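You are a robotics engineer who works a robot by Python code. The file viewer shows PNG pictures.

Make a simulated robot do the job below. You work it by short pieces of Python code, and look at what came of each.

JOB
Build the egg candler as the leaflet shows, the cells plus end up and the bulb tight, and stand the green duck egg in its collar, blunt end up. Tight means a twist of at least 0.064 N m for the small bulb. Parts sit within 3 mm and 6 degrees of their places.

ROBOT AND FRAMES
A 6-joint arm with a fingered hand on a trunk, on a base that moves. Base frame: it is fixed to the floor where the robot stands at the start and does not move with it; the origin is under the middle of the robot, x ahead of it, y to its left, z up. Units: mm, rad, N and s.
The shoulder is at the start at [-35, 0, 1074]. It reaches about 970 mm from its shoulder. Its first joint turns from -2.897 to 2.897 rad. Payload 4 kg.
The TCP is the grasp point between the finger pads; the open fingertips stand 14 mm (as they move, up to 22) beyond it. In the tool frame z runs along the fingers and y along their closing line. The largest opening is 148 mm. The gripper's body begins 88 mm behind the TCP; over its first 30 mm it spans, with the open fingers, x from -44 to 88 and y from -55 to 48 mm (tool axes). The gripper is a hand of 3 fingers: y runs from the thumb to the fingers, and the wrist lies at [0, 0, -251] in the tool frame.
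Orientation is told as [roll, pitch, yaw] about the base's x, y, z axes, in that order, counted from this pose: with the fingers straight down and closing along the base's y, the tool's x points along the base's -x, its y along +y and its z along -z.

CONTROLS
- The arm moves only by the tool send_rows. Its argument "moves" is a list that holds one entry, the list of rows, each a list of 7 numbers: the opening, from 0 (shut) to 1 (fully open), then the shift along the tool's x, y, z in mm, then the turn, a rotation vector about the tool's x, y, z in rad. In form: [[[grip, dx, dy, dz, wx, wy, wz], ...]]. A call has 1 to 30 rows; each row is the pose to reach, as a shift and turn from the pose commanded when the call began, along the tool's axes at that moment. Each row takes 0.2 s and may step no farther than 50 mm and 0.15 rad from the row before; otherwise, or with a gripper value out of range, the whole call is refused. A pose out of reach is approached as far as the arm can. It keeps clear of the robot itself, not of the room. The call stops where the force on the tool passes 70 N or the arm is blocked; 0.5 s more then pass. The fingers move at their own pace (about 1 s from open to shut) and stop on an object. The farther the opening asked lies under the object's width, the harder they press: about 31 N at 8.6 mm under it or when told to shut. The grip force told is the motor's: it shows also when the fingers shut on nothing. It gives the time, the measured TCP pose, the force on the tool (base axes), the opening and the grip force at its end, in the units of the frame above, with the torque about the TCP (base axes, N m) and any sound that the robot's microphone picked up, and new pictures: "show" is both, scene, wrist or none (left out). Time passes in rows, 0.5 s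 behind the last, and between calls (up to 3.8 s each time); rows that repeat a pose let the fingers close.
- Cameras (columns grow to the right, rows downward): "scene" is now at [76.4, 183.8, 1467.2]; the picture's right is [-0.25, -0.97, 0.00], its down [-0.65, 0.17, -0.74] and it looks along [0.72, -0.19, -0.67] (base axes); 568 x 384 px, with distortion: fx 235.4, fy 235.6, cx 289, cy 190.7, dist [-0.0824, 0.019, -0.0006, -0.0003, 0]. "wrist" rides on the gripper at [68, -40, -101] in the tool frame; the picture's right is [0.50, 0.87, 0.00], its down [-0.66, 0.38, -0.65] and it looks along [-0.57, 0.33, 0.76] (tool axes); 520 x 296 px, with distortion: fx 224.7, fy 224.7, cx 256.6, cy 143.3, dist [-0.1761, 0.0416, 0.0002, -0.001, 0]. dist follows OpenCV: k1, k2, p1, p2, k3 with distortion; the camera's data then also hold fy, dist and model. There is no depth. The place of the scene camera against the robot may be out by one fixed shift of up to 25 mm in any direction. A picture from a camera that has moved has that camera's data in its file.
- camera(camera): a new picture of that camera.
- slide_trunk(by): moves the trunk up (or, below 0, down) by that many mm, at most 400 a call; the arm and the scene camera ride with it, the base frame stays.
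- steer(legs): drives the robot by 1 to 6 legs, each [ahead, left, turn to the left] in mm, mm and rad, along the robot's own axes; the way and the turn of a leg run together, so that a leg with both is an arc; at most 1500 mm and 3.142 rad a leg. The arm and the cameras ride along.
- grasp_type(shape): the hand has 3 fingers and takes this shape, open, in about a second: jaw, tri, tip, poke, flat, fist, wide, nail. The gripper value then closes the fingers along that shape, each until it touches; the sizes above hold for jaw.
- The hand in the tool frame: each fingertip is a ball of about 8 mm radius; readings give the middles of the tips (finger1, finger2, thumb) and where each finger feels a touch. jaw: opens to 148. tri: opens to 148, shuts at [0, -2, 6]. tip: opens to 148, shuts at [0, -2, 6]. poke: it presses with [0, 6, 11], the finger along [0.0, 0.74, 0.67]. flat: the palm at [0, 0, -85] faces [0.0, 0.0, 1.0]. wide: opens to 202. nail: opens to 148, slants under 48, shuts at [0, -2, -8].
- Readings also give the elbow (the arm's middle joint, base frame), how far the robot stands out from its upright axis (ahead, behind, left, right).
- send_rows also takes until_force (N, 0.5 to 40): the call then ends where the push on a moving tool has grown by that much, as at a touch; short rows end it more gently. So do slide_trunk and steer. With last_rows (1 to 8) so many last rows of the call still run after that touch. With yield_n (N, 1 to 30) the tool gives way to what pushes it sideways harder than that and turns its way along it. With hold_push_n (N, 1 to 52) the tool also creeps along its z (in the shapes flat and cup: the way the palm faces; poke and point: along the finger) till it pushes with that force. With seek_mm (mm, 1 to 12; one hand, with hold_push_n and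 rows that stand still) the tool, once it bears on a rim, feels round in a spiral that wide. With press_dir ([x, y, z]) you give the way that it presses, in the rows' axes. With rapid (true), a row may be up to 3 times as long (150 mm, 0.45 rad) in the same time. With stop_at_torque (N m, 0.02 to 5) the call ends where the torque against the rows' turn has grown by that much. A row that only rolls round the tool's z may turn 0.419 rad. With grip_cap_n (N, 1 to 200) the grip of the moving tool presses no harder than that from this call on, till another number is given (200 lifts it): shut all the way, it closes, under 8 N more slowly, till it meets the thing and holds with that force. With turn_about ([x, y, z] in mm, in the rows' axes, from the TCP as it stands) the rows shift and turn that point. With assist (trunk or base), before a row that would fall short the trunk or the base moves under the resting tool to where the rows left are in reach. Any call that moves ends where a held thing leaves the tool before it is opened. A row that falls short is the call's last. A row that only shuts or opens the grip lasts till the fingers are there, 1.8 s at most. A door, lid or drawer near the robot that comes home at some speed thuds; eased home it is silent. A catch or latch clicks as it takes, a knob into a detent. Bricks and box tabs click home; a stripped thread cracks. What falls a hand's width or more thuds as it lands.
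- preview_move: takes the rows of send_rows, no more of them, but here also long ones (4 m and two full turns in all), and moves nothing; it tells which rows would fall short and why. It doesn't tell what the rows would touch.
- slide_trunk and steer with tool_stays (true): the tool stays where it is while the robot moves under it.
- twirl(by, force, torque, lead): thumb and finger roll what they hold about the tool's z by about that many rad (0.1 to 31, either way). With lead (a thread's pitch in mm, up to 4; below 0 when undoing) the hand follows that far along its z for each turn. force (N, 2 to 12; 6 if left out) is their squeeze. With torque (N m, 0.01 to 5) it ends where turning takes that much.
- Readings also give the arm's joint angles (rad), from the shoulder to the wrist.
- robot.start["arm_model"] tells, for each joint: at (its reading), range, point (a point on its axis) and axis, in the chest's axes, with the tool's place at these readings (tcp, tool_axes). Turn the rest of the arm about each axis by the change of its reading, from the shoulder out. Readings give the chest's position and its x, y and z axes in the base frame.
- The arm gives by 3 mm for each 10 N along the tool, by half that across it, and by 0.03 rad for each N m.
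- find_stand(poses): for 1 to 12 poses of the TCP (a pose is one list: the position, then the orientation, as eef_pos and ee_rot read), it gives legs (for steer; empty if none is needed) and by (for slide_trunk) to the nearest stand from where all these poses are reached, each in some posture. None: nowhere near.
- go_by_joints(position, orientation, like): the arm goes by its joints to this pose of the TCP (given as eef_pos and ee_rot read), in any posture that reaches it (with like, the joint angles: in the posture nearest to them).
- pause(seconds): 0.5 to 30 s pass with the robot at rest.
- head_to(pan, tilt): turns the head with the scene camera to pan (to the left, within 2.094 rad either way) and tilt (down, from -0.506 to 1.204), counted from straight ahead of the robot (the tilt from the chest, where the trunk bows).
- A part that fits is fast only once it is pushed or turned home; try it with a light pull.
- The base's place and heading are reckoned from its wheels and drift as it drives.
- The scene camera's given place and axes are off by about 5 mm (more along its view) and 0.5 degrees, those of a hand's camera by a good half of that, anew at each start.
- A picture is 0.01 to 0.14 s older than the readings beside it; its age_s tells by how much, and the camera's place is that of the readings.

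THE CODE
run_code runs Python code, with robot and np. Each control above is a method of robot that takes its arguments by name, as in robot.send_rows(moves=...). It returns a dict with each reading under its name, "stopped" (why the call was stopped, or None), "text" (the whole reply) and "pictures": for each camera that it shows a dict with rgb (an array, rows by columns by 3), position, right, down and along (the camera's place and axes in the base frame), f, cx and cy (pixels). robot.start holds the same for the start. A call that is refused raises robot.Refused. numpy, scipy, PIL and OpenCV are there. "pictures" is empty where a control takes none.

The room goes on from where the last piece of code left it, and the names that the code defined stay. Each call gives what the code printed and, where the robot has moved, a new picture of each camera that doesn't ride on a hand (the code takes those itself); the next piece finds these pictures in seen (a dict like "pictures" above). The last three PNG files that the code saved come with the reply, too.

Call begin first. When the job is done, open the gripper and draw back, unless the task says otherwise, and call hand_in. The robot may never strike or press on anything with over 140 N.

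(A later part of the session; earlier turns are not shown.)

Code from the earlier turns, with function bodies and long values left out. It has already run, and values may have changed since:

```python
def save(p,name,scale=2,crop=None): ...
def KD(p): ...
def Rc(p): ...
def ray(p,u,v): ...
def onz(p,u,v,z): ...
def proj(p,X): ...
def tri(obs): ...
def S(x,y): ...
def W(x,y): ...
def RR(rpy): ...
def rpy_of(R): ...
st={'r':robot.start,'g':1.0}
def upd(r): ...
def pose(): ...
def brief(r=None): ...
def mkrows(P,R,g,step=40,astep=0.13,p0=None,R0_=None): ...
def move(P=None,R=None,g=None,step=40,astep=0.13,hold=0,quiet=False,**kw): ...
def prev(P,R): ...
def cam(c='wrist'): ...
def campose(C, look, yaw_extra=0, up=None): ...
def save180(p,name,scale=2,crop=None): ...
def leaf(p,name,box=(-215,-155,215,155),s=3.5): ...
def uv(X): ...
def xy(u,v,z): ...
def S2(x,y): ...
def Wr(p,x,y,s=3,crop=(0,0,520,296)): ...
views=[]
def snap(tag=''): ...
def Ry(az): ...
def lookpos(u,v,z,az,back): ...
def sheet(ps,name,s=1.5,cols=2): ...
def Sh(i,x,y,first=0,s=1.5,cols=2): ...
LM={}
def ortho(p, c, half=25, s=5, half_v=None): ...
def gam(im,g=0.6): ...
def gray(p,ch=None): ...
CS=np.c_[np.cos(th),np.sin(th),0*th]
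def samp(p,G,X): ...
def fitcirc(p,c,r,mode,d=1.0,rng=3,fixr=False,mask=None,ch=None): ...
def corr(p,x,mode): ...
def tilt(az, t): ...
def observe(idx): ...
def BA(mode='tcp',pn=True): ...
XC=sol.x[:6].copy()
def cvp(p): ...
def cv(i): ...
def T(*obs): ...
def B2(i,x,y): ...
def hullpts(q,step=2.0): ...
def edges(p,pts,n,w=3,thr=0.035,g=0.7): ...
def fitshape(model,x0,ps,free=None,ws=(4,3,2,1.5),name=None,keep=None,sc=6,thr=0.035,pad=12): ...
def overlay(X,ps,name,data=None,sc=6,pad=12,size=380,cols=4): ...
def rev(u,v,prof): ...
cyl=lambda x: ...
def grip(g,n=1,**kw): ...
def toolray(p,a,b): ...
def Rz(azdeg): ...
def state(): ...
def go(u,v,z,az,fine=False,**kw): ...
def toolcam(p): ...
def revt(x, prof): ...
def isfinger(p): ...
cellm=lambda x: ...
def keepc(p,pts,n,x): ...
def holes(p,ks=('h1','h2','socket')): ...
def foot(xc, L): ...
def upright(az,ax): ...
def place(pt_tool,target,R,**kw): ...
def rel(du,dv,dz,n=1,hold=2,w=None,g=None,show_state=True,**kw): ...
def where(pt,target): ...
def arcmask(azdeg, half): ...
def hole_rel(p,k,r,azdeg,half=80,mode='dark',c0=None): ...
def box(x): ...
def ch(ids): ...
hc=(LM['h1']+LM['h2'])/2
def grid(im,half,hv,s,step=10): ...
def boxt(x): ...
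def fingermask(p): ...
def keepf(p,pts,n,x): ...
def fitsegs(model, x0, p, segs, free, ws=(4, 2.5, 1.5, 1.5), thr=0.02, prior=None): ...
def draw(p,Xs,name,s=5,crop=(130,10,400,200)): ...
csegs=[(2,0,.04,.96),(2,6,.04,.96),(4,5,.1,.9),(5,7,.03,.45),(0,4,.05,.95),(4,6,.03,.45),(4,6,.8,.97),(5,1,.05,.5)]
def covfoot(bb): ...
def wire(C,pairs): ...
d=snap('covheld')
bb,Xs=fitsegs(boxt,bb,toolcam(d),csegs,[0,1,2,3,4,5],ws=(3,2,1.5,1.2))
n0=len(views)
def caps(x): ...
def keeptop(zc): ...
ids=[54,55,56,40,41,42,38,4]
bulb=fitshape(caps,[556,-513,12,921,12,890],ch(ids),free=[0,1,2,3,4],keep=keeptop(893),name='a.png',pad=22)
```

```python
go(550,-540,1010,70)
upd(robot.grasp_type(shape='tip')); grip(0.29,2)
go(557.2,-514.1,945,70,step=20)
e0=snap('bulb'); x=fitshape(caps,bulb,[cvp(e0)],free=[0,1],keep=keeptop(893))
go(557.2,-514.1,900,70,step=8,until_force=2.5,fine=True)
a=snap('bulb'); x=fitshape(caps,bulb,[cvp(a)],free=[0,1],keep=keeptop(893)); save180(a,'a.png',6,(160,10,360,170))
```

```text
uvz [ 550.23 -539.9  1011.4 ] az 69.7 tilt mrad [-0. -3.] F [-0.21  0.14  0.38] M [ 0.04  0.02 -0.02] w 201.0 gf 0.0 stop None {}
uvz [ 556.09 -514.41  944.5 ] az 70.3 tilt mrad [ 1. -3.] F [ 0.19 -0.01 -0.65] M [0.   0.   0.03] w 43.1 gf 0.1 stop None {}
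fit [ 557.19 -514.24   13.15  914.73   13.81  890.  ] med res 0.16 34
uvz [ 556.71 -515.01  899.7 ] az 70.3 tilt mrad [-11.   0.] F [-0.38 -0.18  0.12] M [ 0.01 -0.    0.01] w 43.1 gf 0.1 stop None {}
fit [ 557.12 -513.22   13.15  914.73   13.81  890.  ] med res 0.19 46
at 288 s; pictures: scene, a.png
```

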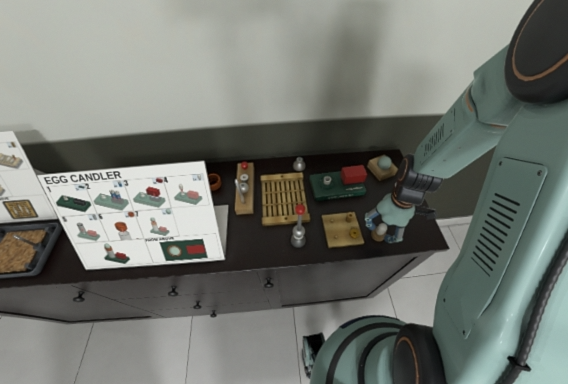

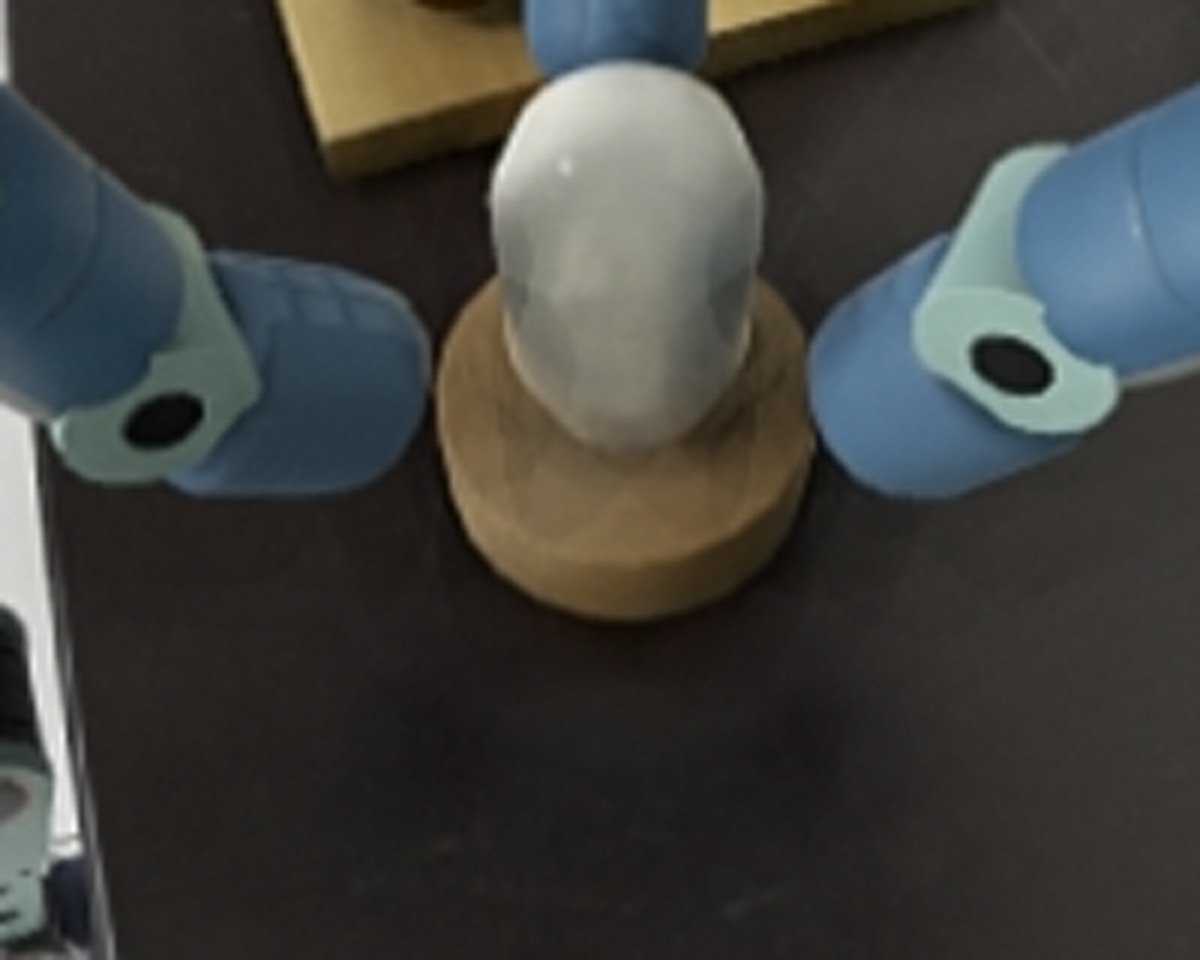

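```python
rel(0.4,1.1,0,n=1,w=(0,-0.008,0))
a=snap('bulb')
r=grip(0,3,grip_cap_n=3); state(); r=grip(0,3,grip_cap_n=7); state()
b=snap('bulbheld'); zg=uv(b['tcp'])[2]
rel(0,0,8,n=4,until_force=3)
rel(0,0,17,n=4,until_force=3)
c=snap('bulbheld')
rel(0,0,40,n=4)
d=snap('bulbheld')
def crops(ps,name,crop=(185,20,335,150),s=3.5,cols=3,g=0.8):
    ims=[gam(p['rgb'][crop[1]:crop[3],crop[0]:crop[2]][::-1,::-1],g) for p in ps]
    while len(ims)%cols and len(ims)>cols: ims.append(ims[0]*0)
    save(np.vstack([np.hstack(ims[i:i+cols]) for i in range(0,len(ims),cols)]),name,s)
crops([a,b,c,d],'a.png',cols=2,s=4)
```

```text
uvz [ 558.79 -514.02  898.6 ] az 70.3 tilt mrad [ 1. -2.] F [ 0.12 -0.02  0.18] M [ 0.03 -0.01  0.03] w 43.1 gf 0.1 stop None {}
uvz [ 558.69 -514.01  898.6 ] az 70.3 tilt mrad [ 1. -2.] F [0.04 0.18 0.33] M [-0.   -0.01 -0.01] w 19.9 gf 3.2 stop None {'touch': [[12.4, 8.0, 6.1], [-12.0, 8.0, 6.2], [0.2, -10.3, 6.2]]}
uvz [ 558.69 -514.01  898.5 ] az 70.3 tilt mrad [ 1. -2.] F [ 0.23 -0.08  0.35] M [-0.02  0.03 -0.03] w 20.7 gf 7.6 stop None {'touch': [[12.3, 8.9, 6.0], [-11.8, 8.3, 4.9], [-0.2, -10.2, 5.1]]}
uvz [ 556.54 -514.17  907.9 ] az 70.3 tilt mrad [ 1. -2.] F [ 0.18  0.08 -0.02] M [-0.   -0.02 -0.02] w 20.6 gf 7.0 stop None {'touch': [[11.6, 8.2, 4.7], [-11.0, 8.1, 5.3], [0.1, -10.8, 6.0]]}
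uvz [ 557.99 -513.29  923.5 ] az 70.3 tilt mrad [ 1. -2.] F [-0.33 -0.1   0.2 ] M [-0.01 -0.02  0.03] w 20.1 gf 6.9 stop None {'touch': [[12.2, 8.4, 5.1], [-11.9, 8.0, 6.1], [0.2, -10.4, 5.6]]}
uvz [ 557.04 -513.54  964.8 ] az 70.2 tilt mrad [ 1. -2.] F [-0.34 -0.21 -0.22] M [0.01 0.01 0.  ] w 19.9 gf 7.0 stop None {'touch': [[12.3, 7.7, 6.2], [-12.8, 8.7, 6.1], [-0.1, -9.7, 5.6]]}
at 295 s; pictures: scene, a.png
```

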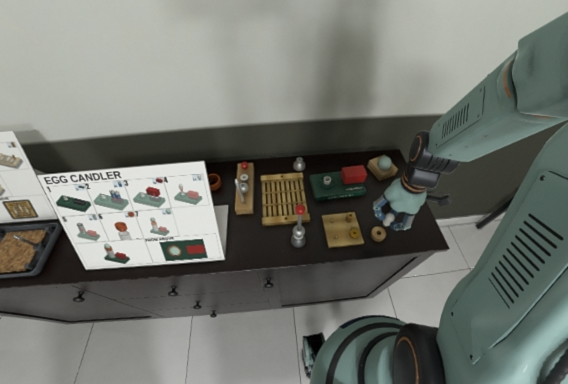

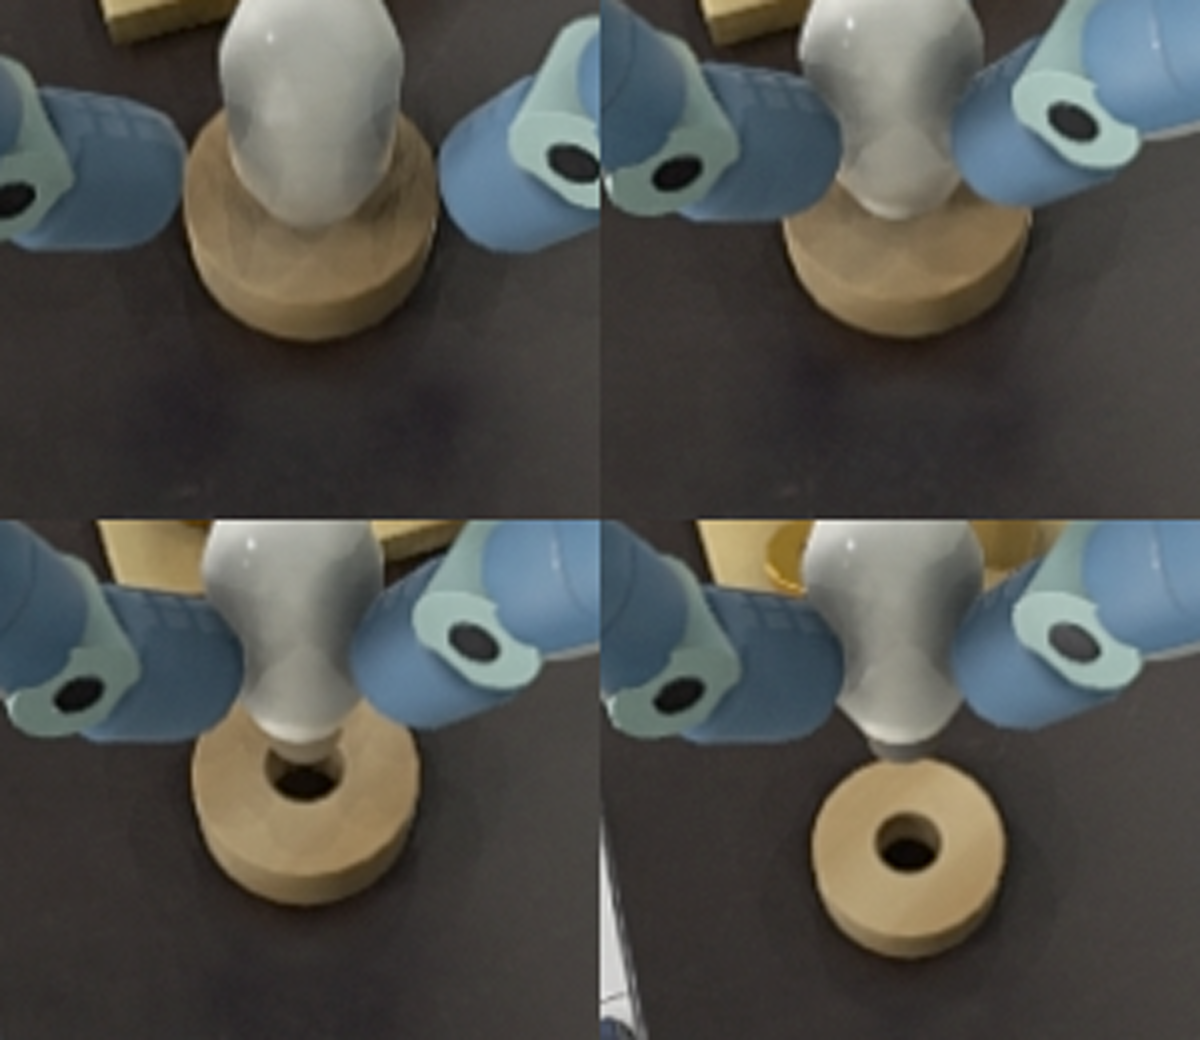

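```python
def bprof(y): # r, dome h, cyl end depth, r neck, neck depth
    t=np.linspace(0,np.pi/2,10)
    return [(y[0]*np.sin(a_)+1e-3,y[1]*(1-np.cos(a_))) for a_ in t]+[(y[0],y[2]),(y[3],y[4])]
bw=lambda x: rev(x[0],x[1],[(r_,x[2]-d_) for r_,d_ in bprof(x[3:])])
ia=[i for i,p in enumerate(views) if p['tag']=='bulb']; print(ia)
pb=fitshape(bw,[557.2,-514.1,914.7,13.1,13.8,34,8.5,46],ch([54,55,56,40,42,38]+ia[-3:]),free=[0,1,2,3,4,5,6],ws=(2.5,2,1.5),name='a.png',thr=0.03)
bt=lambda x: revt(x,bprof(pb[3:]))
xa=fitshape(bt,[0,0,zg-pb[2],0,0],[toolcam(a)],free=[0,1],ws=(4,3,2,1.5),name='b.png')
```

```text
[53, 54, 55, 56, 57, 58, 59]
fit [ 557.18 -514.05  915.6    13.2    15.92   35.28    9.49   46.  ] med res 0.27 550
fit [  1.25  -0.57 -17.1    0.     0.  ] med res 0.49 90
at 295 s; pictures: a.png, b.png
```

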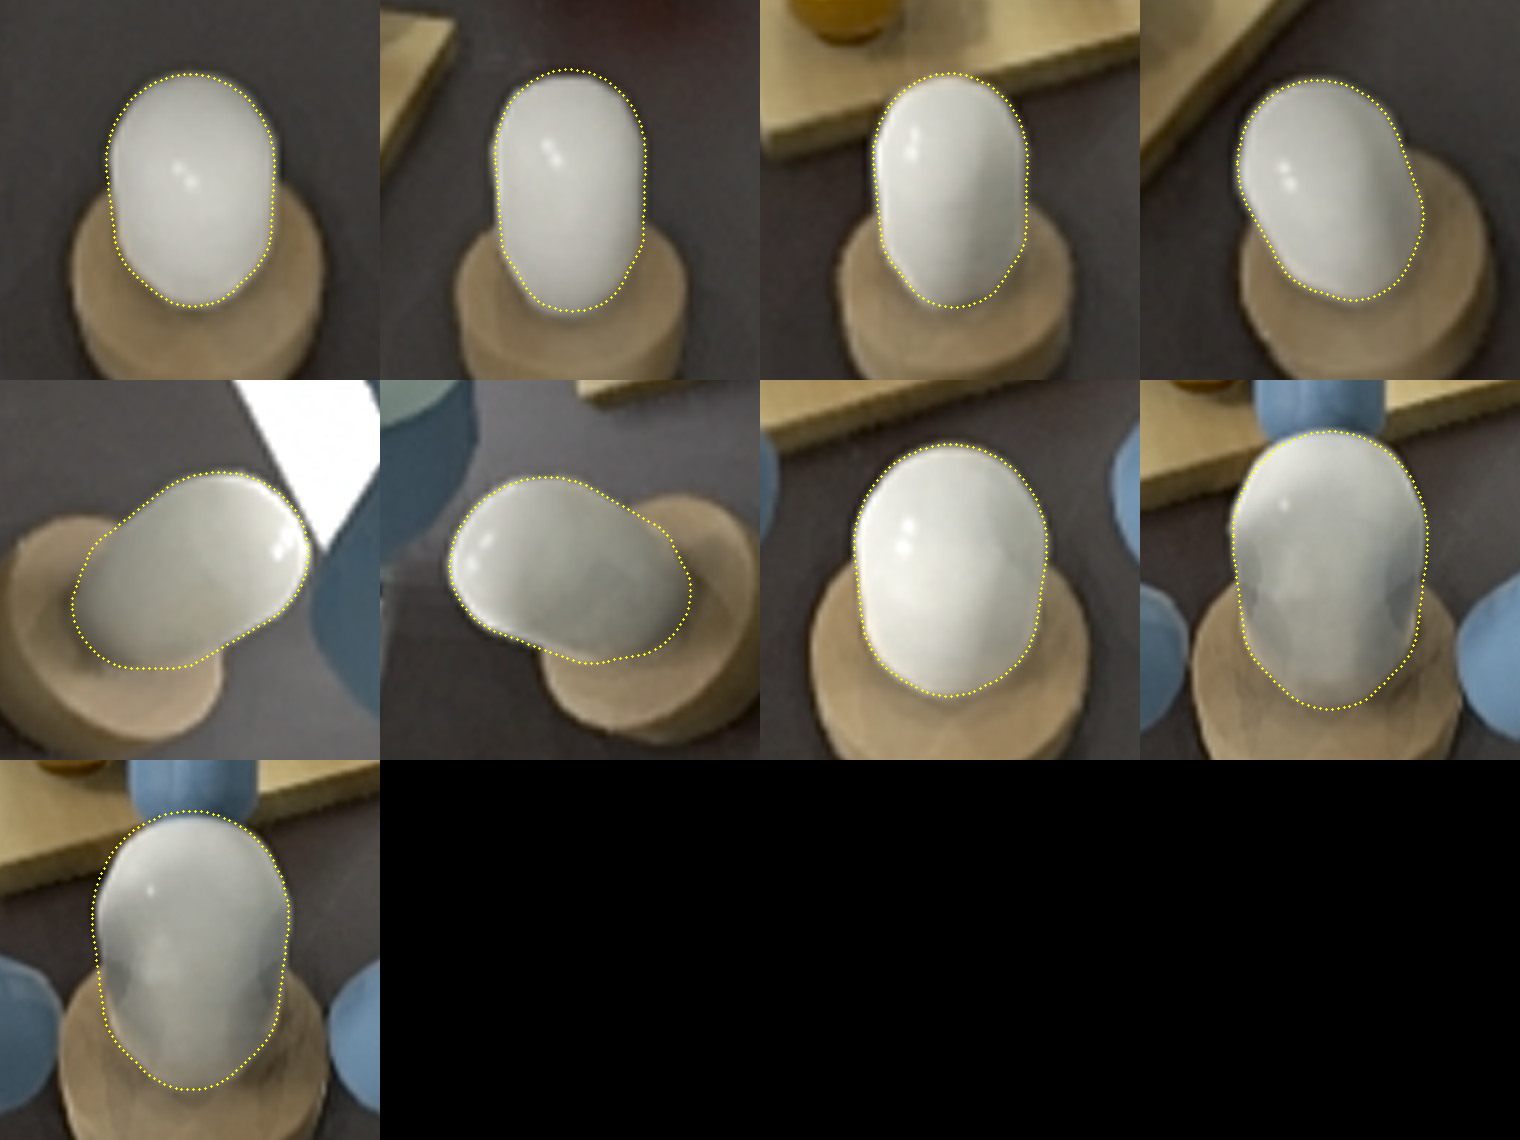

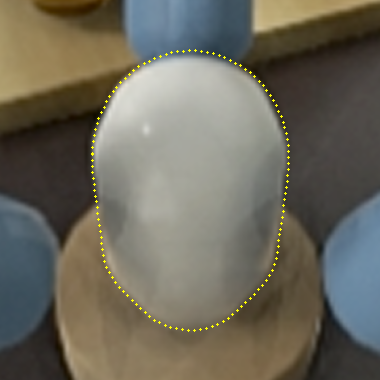

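```python
go(600,-490,1010,80); go(753.5,-382.7,1010,90); go(753.5,-382.7,985,90)
d2=snap('bulbheld')
pr=[13.0,13.5,34.3,9.3,45]
bt=lambda x: revt(x,bprof(pr))
xa=fitshape(bt,[1,0,zg-914.6,0,0],[toolcam(a)],free=[0,1,2],ws=(3,2,1.5))
def keepb(p,pts,n,x):
    t=proj(p,[x[:3]])[0]; dy=t[1]-pts[:,1]
    return (dy<17)|(dy>51)
for q in (c,d,d2):
    xb=fitshape(bt,[0,3,xa[2],0,0],[toolcam(q)],free=[0,1,3,4],ws=(3,2,1.5),keep=keepb,name='b.png',pad=20); print(xb[3:]*1000,'at tips',xb[:2]+xb[3:]*(5.6-xb[2]),'foot',xb[:2]+xb[3:]*62)
draw(d2,[(toolcam(d2),revt(xb,[(7,58),(7,62)])[::3],(255,255,0))],'a.png',8,(185,10,335,160))
```

```text
uvz [ 599.99 -489.77 1009.4 ] az 79.8 tilt mrad [-1.  1.] F [ 0.35 -0.03  0.62] M [-0.01  0.    0.  ] w 20.0 gf 6.9 stop None {'touch': [[11.6, 8.9, 5.2], [-12.4, 7.2, 5.0], [-0.2, -10.3, 6.5]]}
uvz [ 754.02 -382.74 1010.7 ] az 89.8 tilt mrad [ 6. -4.] F [ 0.45 -0.12  0.24] M [-0.01 -0.01  0.  ] w 21.2 gf 7.5 stop None {'touch': [[11.1, 8.0, 5.3], [-13.0, 7.7, 5.4], [-0.3, -10.3, 6.1]]}
uvz [ 751.98 -382.21  985.7 ] az 90.2 tilt mrad [-4.  1.] F [-0.3   0.1  -0.51] M [-0.02 -0.05  0.03] w 19.9 gf 7.1 stop None {'touch': [[11.7, 8.1, 6.2], [-11.7, 8.0, 4.9], [0.2, -10.3, 6.1]]}
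fit [  0.67  -0.11 -15.02   0.     0.  ] med res 0.13 88
fit [ -0.64   4.15 -15.02   0.04  -0.06] med res 0.21 53
[ 35.15 -58.36] at tips [0.08 2.94] foot [1.54 0.53]
fit [ -0.5    4.07 -15.02   0.04  -0.06] med res 0.12 55
[ 38.22 -61.62] at tips [0.29 2.8 ] foot [1.87 0.25]
fit [ -0.24   3.98 -15.02   0.02  -0.06] med res 0.14 54
[ 24.07 -56.23] at tips [0.25 2.82] foot [1.25 0.5 ]
at 299 s; pictures: scene, b.png, a.png
```

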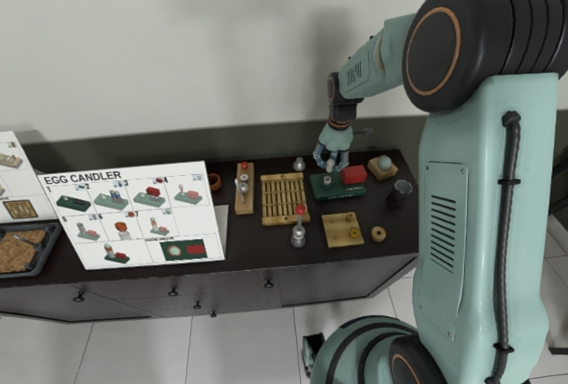

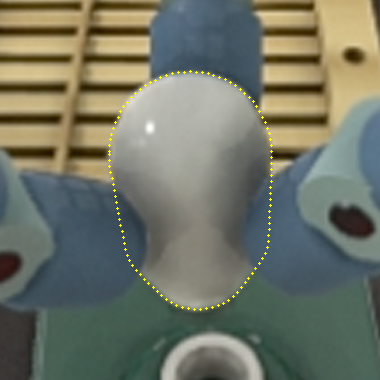

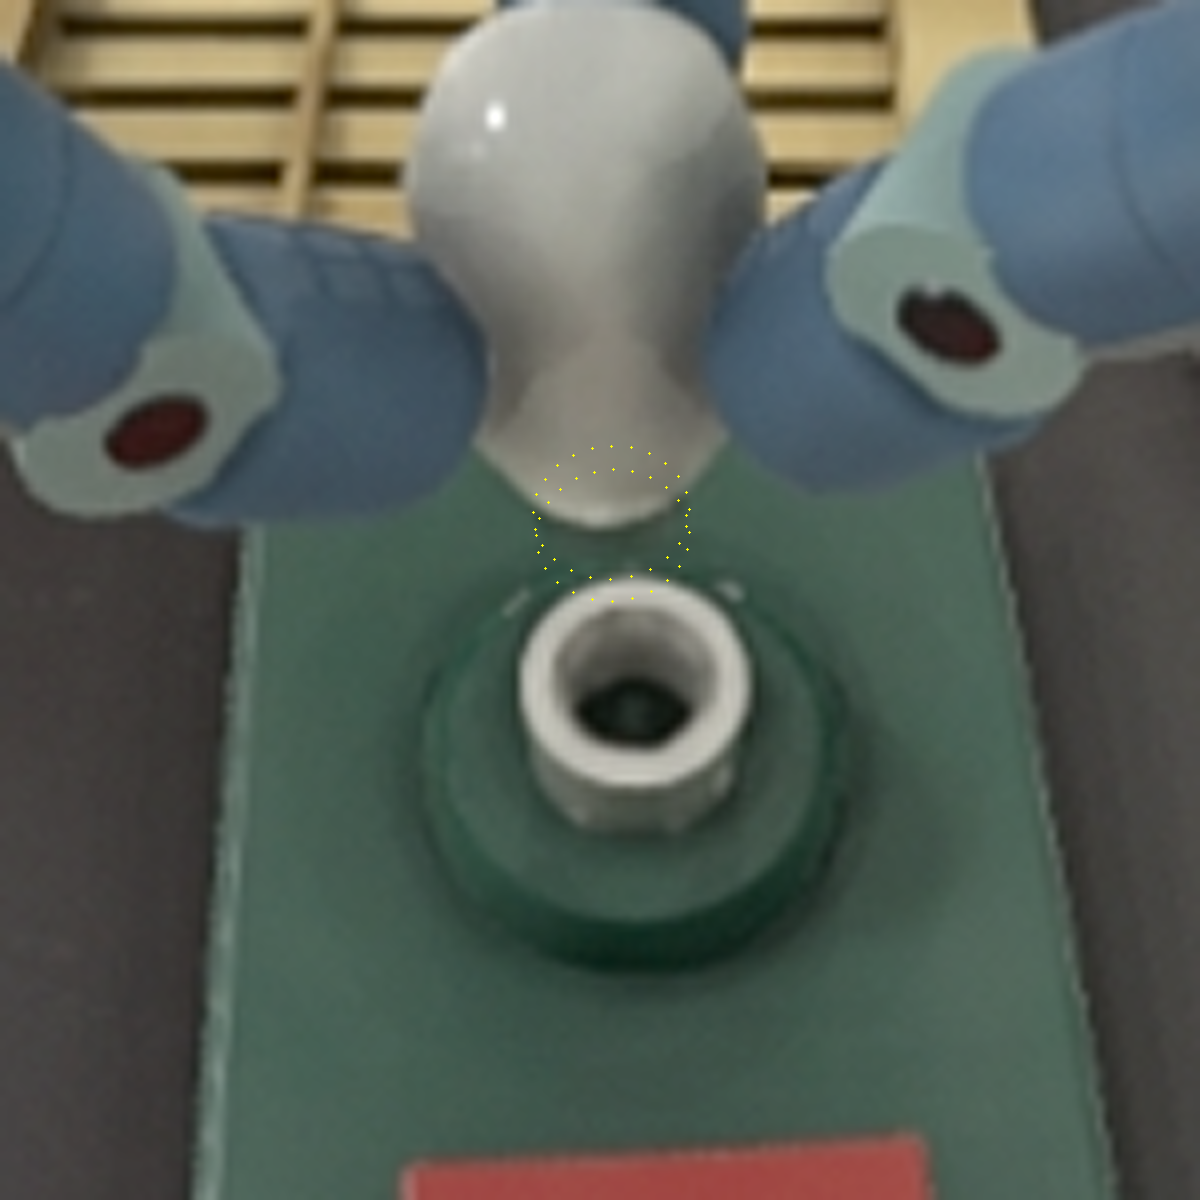

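```python
xb=np.array([-0.4,4.03,-15.0,0.031,-0.058]); ft,ax=foot(xb,62); print(ft,ax)
Rb=upright(90,ax); SK=LM['socket']
place(ft,SK+[0,0,22],Rb,step=8,until_force=2)
e=snap('bulbheld'); q=corr(e,XC,'tcp'); c_,r_,s_=fitcirc(q,SK,10.35,'ridge',fixr=True,mask=arcmask(90,120)); print(uv(c_-SK),s_); er=where(ft,c_)
rel(-er[0],-er[1],-er[2]+8,n=4,until_force=2)
e=snap('bulbheld'); q=corr(e,XC,'tcp'); c_,r_,s_=fitcirc(q,SK,10.35,'ridge',fixr=True,mask=arcmask(90,100)); print(uv(c_-SK),s_); er=where(ft,c_); where(ft,SK)
print('axis',uv(e['R']@ax)*1000)
draw(e,[(toolcam(e),revt(xb,[(7,56),(4,62)])[::3],(255,255,0)),(q,(c_+CS*8.3)[::3],(0,255,255))],'a.png',8,(185,10,335,160))
```

```text
[ 1.52  0.44 46.87] [ 0.03 -0.06  1.  ]
uvz [ 756.67 -385.18  972.5 ] az 90.0 tilt mrad [-28.  55.] F [ 0.12  0.57 -0.3 ] M [-0.01  0.01  0.01] w 19.9 gf 6.7 stop None {'touch': [[12.2, 8.4, 6.7], [-11.7, 8.1, 5.0], [-0.8, -9.6, 6.1]]}
   point at [ 754.22 -383.68  925.7 ] err [ 0.77 -0.96 -1.47]
[-0.3  -1.14  0.  ] 0.6248255118617914
   err [ 1.07  0.18 20.53]
uvz [ 755.03 -384.72  961.9 ] az 90.0 tilt mrad [-29.  57.] F [-0.5  -0.05 -0.34] M [ 0.    0.03 -0.01] w 19.9 gf 6.8 stop None {'touch': [[11.4, 8.2, 5.8], [-11.8, 8.0, 5.5], [-0.6, -9.3, 6.0]]}
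[-0.7   0.21  0.  ] 0.567481368181421
   err [-0.24 -0.62  9.94]
   err [-0.94 -0.41  9.94]
axis [   5.44    1.55 -999.98]
at 301 s; pictures: scene, a.png
```

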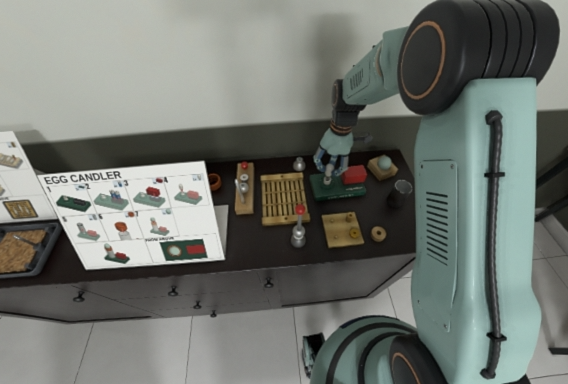

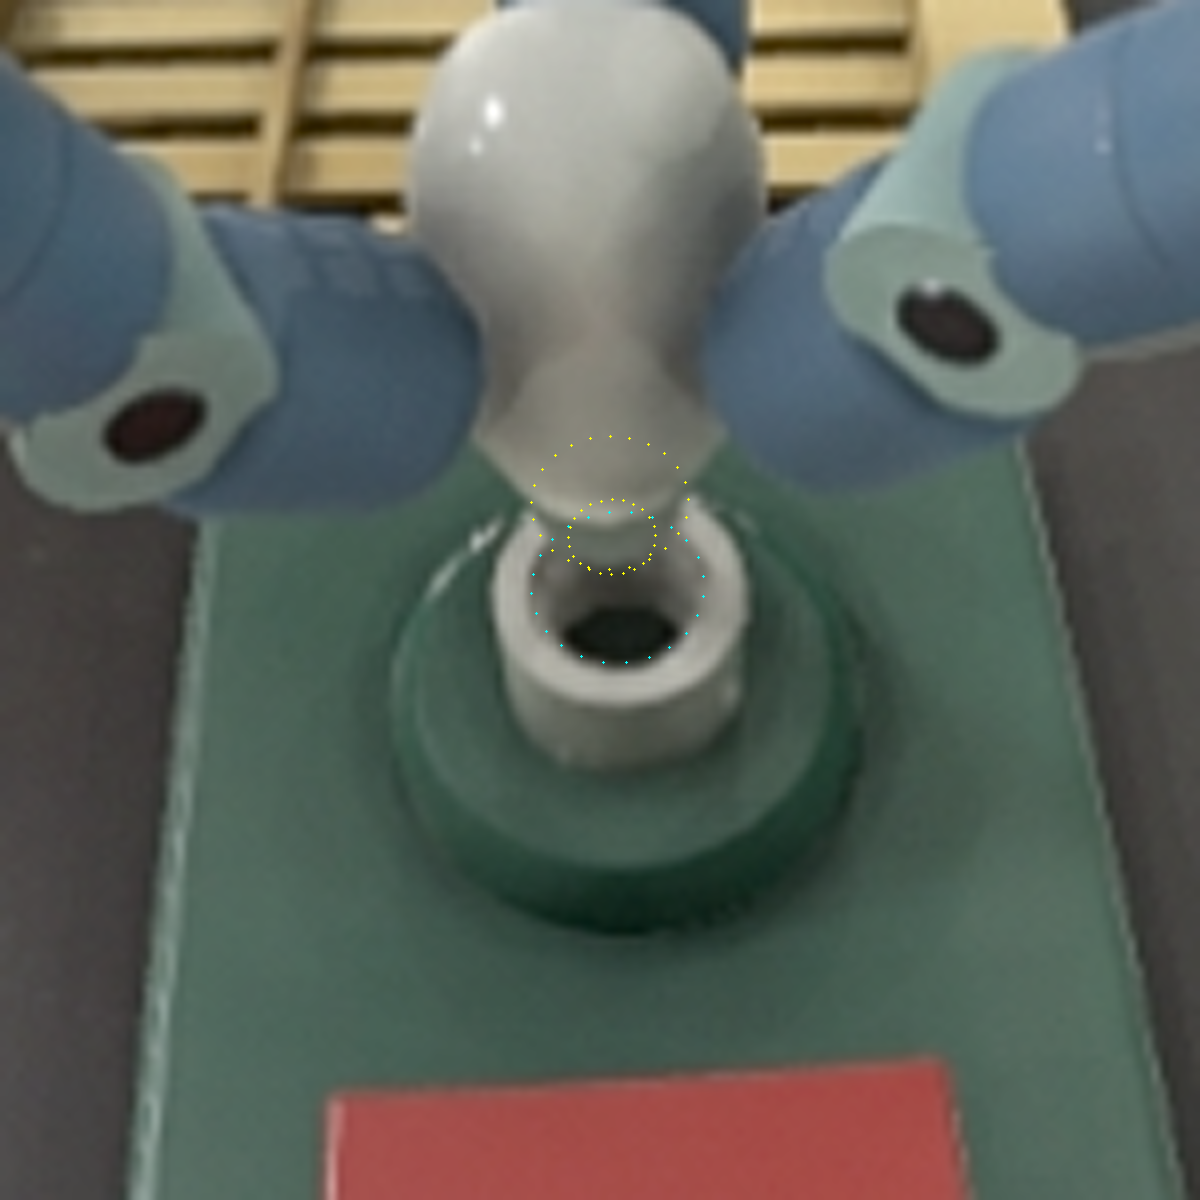

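```python
rel(0.5,0.5,-7,n=5,until_force=2); er=where(ft,SK)
r=rel(-er[0]*.5,-er[1]*.5,-20,n=20,until_force=2); er=where(ft,SK)
e=snap('bulbheld'); q=corr(e,XC,'tcp')
xb2=fitshape(bt,xb,[toolcam(e)],free=[0,1,3,4],ws=(2,1.5),keep=keepb); print(xb2[3:]*1000)
draw(e,[(toolcam(e),revt(xb,[(7,56),(4,62)])[::3],(255,255,0)),(q,(SK+CS*8.3)[::3],(0,255,255))],'a.png',8,(185,10,335,160))
```

```text
uvz [ 756.07 -383.27  952.8 ] az 90.0 tilt mrad [-29.  57.] F [ 0.12 -0.04 -0.44] M [-0.02  0.02 -0.03] w 20.0 gf 7.2 stop None {'touch': [[12.2, 7.4, 5.6], [-12.5, 7.6, 5.3], [0.2, -10.0, 5.1]]}
   err [0.1  1.04 0.84]
uvz [ 754.66 -385.78  944.7 ] az 90.0 tilt mrad [-29.  57.] F [-2.83  0.04 -1.4 ] M [-0.06  0.03  0.  ] w 19.7 gf 7.4 stop stopped in row 12: the force on the tool changed by as much as was asked; the commanded pose now lies on the row's line, as far along as the tool got {'touch': [[11.5, 8.0, 5.4], [-13.5, 7.2, 3.7], [-0.8, -9.1, 5.4]], 'stopped in row 12': "the force on the tool changed by as much as was asked; the commanded pose now lies on the row's line, as far along as the tool got"}
   err [-1.31 -1.47 -7.26]
fit [ -1.87   3.95 -15.     0.07  -0.07] med res 0.23 53
[ 68.34 -69.7 ]
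at 306 s; pictures: scene, a.png
```

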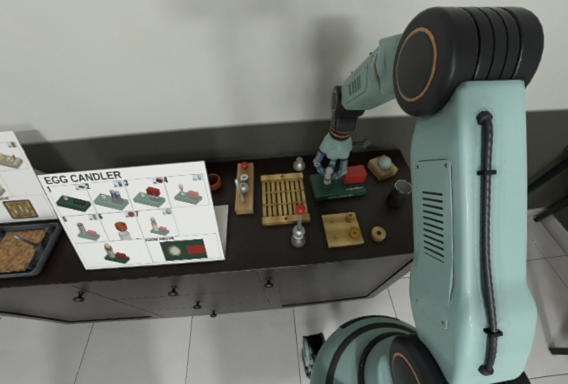

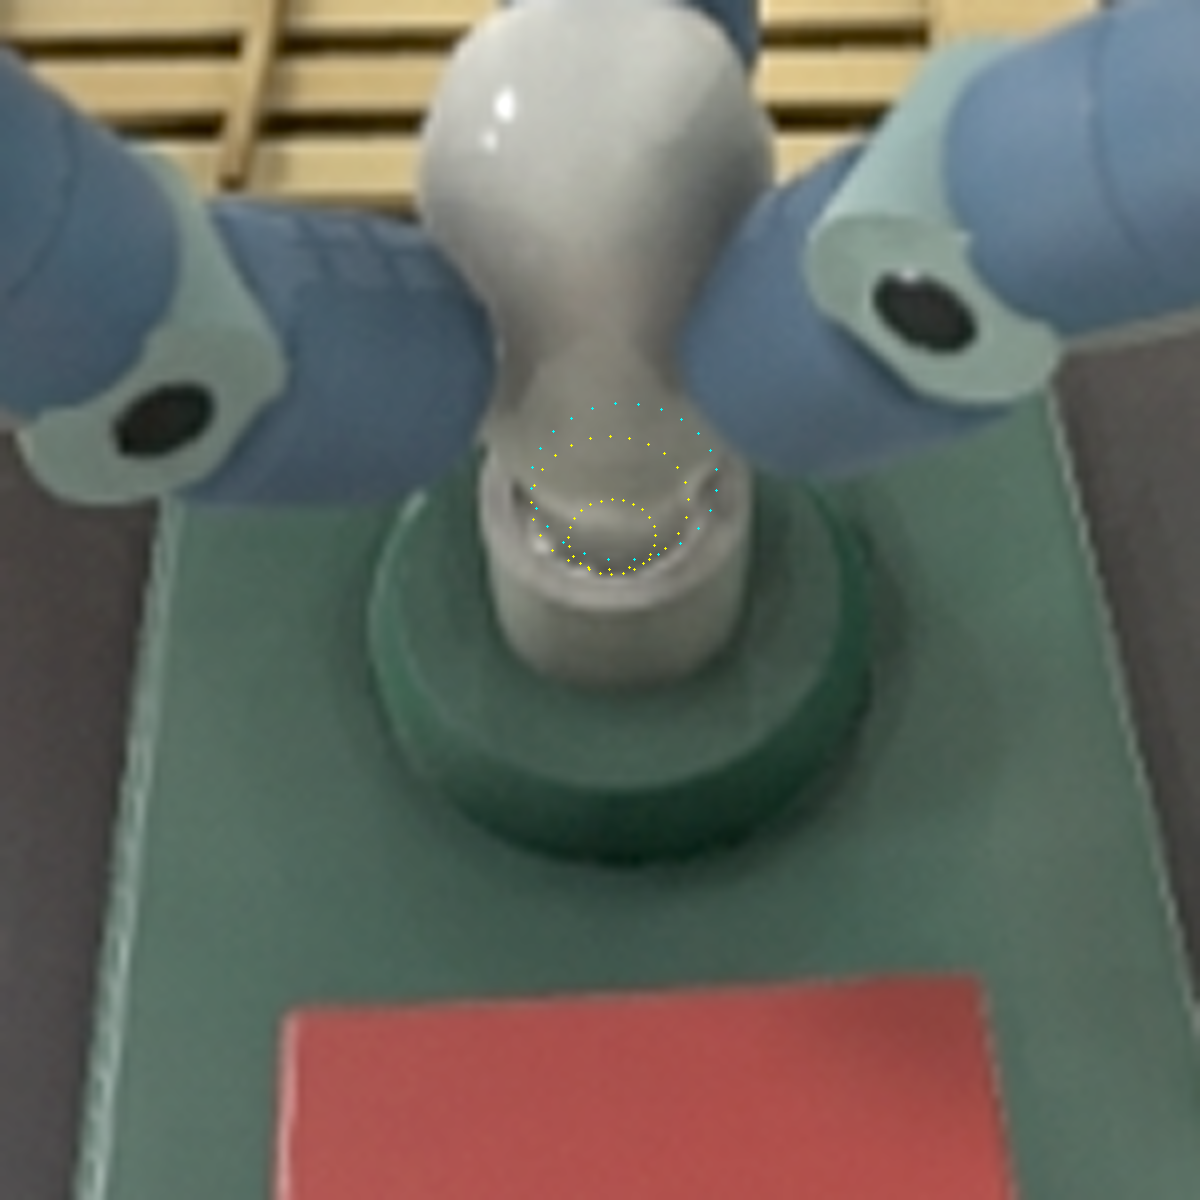

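```python
r=grip(0.27,3); state(); print(r['text'])
e=snap('bulbin'); q=corr(e,XC,'tcp')
xb2=fitshape(bt,xb2,[toolcam(e)],free=[0,1,2,3,4],ws=(3,2,1.5),name='b.png',pad=25)
f_,ax_=foot(xb2,62); print('top',uv(e['tcp']+e['R']@xb2[:3]),'foot',uv(e['tcp']+e['R']@f_),'axis',uv(e['R']@ax_)*1000)
save180(e,'a.png',6,(160,10,360,180))
```

```text
uvz [ 756.32 -384.22  943.9 ] az 90.0 tilt mrad [-29.  57.] F [-0.84 -0.04 -0.07] M [-0.02  0.   -0.04] w 40.0 gf 0.1 stop None {}
time_s: 307.0
eef_pos: [807.1, -261.2, 943.9]
ee_rot: [0.054, -0.035, 1.205]
wrist_force: [-0.2, 0.4, 0.5]
mean force: [-0.82, -0.17, -0.07]
moment: [-0.02, 0.0, -0.04]
width: 40.0
gripper_force: 0.1
shape: tip
fingertips: [[23.9, 14.1, 5.6], [-24.2, 14.2, 5.8], [0.1, -27.8, 6.6]]
joint angles: [-0.012, 0.642, 0.0, 1.634, 0.079, 0.808, -2.658]
elbow: [554.5, -320.4, 1414.2]
joints allow a turn about the tool's z of: [5.585, -0.349]
trunk travel left (down, up): [-307.0, 10.0]
robot x, y, heading: [287.7, -369.5, 0.165]
stands out: [595.0, 260.0, 341.0, 260.0]
chest position: [247.4, -374.4, 1163.2]
chest axes: [[0.9831, 0.1613, -0.0863], [-0.1619, 0.9868, 0.0], [0.0851, 0.014, 0.9963]]
head pan, tilt: [-0.101, 0.949]
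fit [ -1.52   4.66 -14.51   0.07  -0.07] med res 0.14 84
top [ 753.47 -381.41  958.68] foot [ 753.37 -383.5   896.72] axis [  -1.7   -33.63 -999.43]
at 307 s; pictures: scene, b.png, a.png
```

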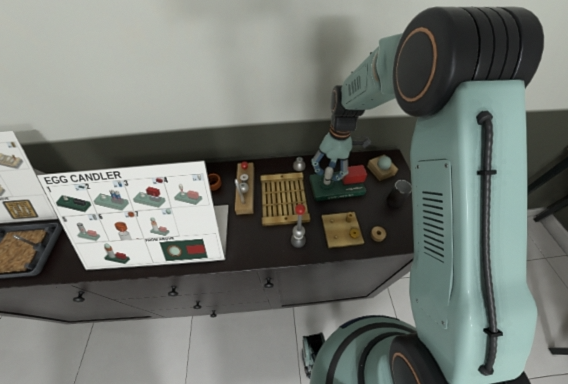

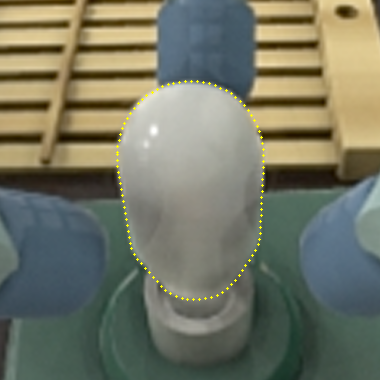

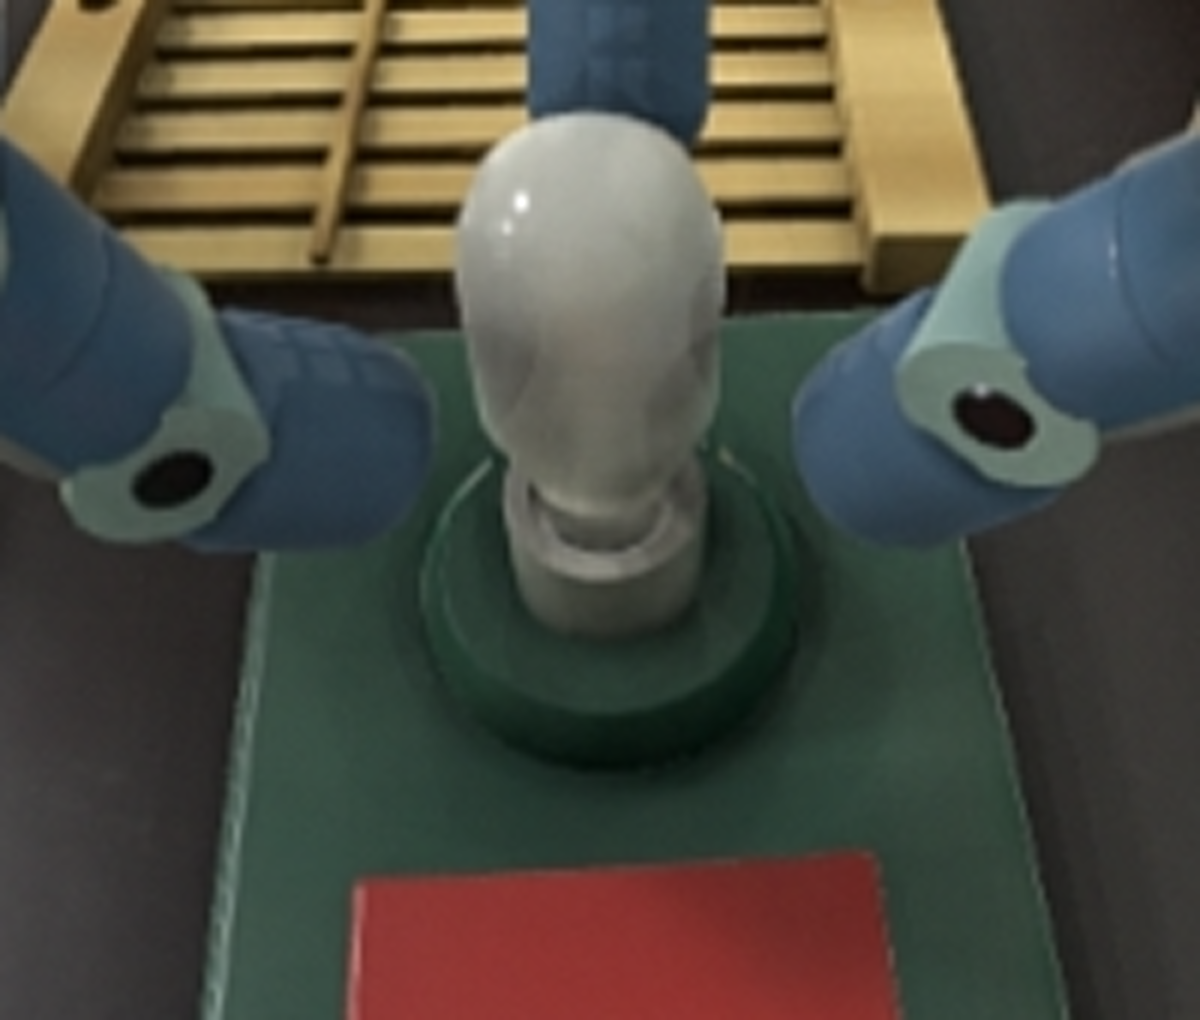

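```python
grip(0.33,2)
go(753.5,-382.7,965,90,step=6); e1=snap('bulbin')
go(753.5,-382.7,965,0); e2=snap('bulbin')
go(753.5,-382.7,965,-90); e3=snap('bulbin')
def bworld(x): # foot u,v, top z, lean u, lean v
    return np.vstack([xy(x[0]+x[3]*(62-d_),x[1]+x[4]*(62-d_),x[2]-d_)+CS*r_ for r_,d_ in bprof(pr)])
xw=fitshape(bworld,[753.5,-382.7,958.7,0,0],[cvp(p) for p in (e,e1,e2,e3)],ws=(3,2,1.5),name='a.png',pad=25); print(xw[3:]*1000)
```

```text
uvz [ 752.81 -383.36  964.6 ] az 90.2 tilt mrad [-6. -2.] F [ 0.57 -0.15 -0.37] M [-0.01 -0.02 -0.03] w 49.2 gf 0.0 stop None {}
uvz [ 753.98 -381.72  964.7 ] az -0.1 tilt mrad [-1.  5.] F [-0.47  0.    0.09] M [ 0.03  0.01 -0.01] w 49.2 gf 0.1 stop None {}
uvz [ 752.48 -382.9   965.5 ] az -90.3 tilt mrad [ 1. -2.] F [ 0.39  0.29 -0.27] M [-0.02 -0.04  0.01] w 49.2 gf 0.1 stop None {}
fit [ 753.12 -382.59  959.45    0.01    0.02] med res 0.36 290
[12.02 21.73]
at 315 s; pictures: scene, a.png
```

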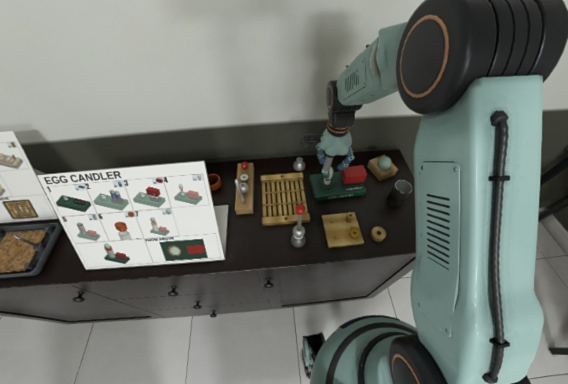

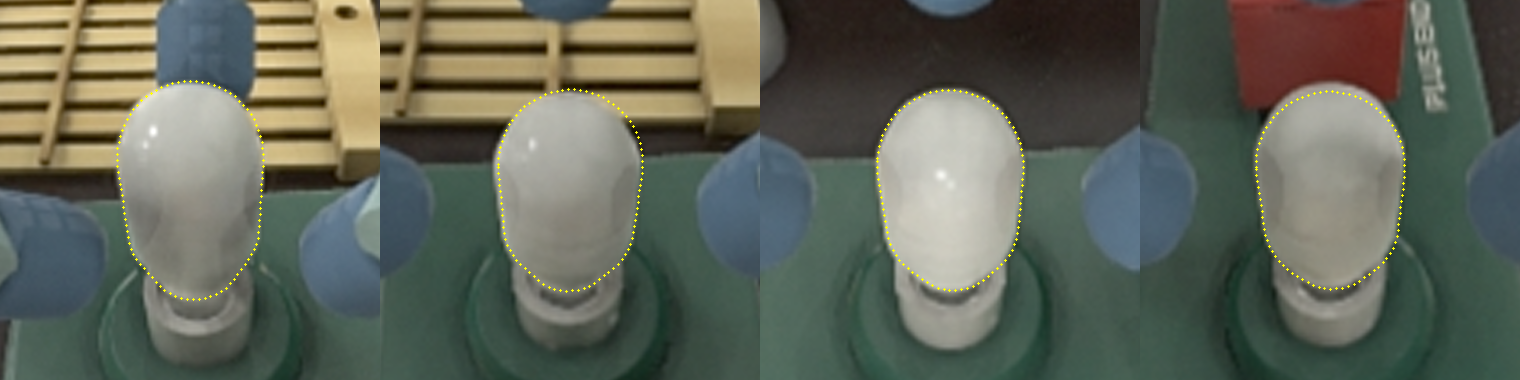

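```python
go(753.5,-382.6,958,100)
go(753.6,-382.4,944.5,100,step=6,until_force=2,fine=True)
grip(0,3,grip_cap_n=4); state()
def turn(ang,per=0.12,hold=3,dz=0,**kw):
    n=int(np.ceil(abs(ang)/per)); rows=[[float(st['g']),0,0,float(dz*(i+1)/n),0,0,float(ang*(i+1)/n)] for i in range(n)]; rows+=[rows[-1]]*hold
    r=upd(robot.send_rows(moves=[rows],**kw)); state(); return r
f0=snap('screw')
r=turn(1.5,per=0.1,hold_push_n=1.5,stop_at_torque=0.06)
if not r['stopped']: r=turn(1.5,per=0.1,hold_push_n=1.5,stop_at_torque=0.06)
print(r['text'])
f1=snap('screw'); crops([f0,f1],'a.png',crop=(175,10,345,170),s=4)
```

```text
uvz [ 754.7  -383.56  959.2 ] az 129.9 tilt mrad [3. 8.] F [-0.36  0.26  0.2 ] M [-0.03 -0.05 -0.01] w 49.2 gf 0.1 stop None {'out of reach, approached as far as the arm can': 'row 20 (row 20: joint 6 at its end (1 is at the shoulder); short by 1.0 mm and 0.14 rad)'}
uvz [ 754.48 -386.25  956.3 ] az 126.8 tilt mrad [ 8. 37.] F [0.44 0.84 0.5 ] M [-0.   -0.03  0.01] w 49.2 gf 0.0 stop None {'out of reach, approached as far as the arm can': 'row 1 (row 1: joint 6 at its end (1 is at the shoulder); short by 3.0 mm and 0.105 rad)'}
uvz [ 753.58 -388.74  957.2 ] az 126.8 tilt mrad [ 8. 37.] F [0.01 0.15 0.22] M [ 0.03  0.02 -0.01] w 18.9 gf 3.0 stop None {'touch': [[7.2, 4.6, 8.2], [-13.6, 7.7, 8.2], [-2.5, -10.9, 8.6]]}
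uvz [ 753.42 -389.12  957.  ] az 125.9 tilt mrad [ 8. 46.] F [0.23 1.48 0.2 ] M [-0.01  0.   -0.01] w 20.1 gf 2.7 stop None {'touch': [[4.7, 5.3, 8.0], [-14.0, 6.7, 7.9], [-1.3, -11.6, 8.3]], 'out of reach, approached as far as the arm can': 'row 1 (row 1: joint 6 at its end (1 is at the shoulder); short by 0.0 mm and 0.087 rad)'}
uvz [ 753.82 -388.48  956.8 ] az 125.9 tilt mrad [ 8. 46.] F [-0.26  1.56  1.  ] M [ 0.01 -0.02  0.04] w 19.8 gf 3.5 stop None {'touch': [[4.6, 4.3, 7.9], [-15.0, 7.2, 8.2], [-2.5, -11.5, 7.8]], 'out of reach, approached as far as the arm can': 'row 1 (row 1: joint 6 at its end (1 is at the shoulder); short by 0.0 mm and 0.087 rad)'}
time_s: 324.1
eef_pos: [805.3, -265.8, 956.8]
ee_rot: [-0.013, -0.045, 1.83]
wrist_force: [-0.5, 1.5, 1.0]
moment: [0.01, -0.02, 0.04]
width: 19.8
gripper_force: 3.5
shape: tip
fingertips: [[10.9, 6.4, 4.4], [-19.9, 11.1, 5.7], [0.6, -17.2, 5.2]]
touch: [[4.6, 4.3, 7.9], [-15.0, 7.2, 8.2], [-2.5, -11.5, 7.8]]
joint angles: [-0.01, 0.597, 0.0, 1.677, 0.063, 0.773, 3.011]
elbow: [538.2, -323.1, 1426.1]
out of reach, approached as far as the arm can: row 1 (row 1: joint 6 at its end (1 is at the shoulder); short by 0.0 mm and 0.087 rad)
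joints allow a turn about the tool's z of: [0.0, -5.934]
trunk travel left (down, up): [-307.0, 10.0]
robot x, y, heading: [287.7, -369.5, 0.165]
stands out: [593.0, 260.0, 342.0, 260.0]
chest position: [247.3, -374.2, 1163.2]
chest axes: [[0.9831, 0.1614, -0.0862], [-0.162, 0.9868, -0.0002], [0.0851, 0.0142, 0.9963]]
head pan, tilt: [-0.101, 0.949]
at 324 s; pictures: scene, a.png
```

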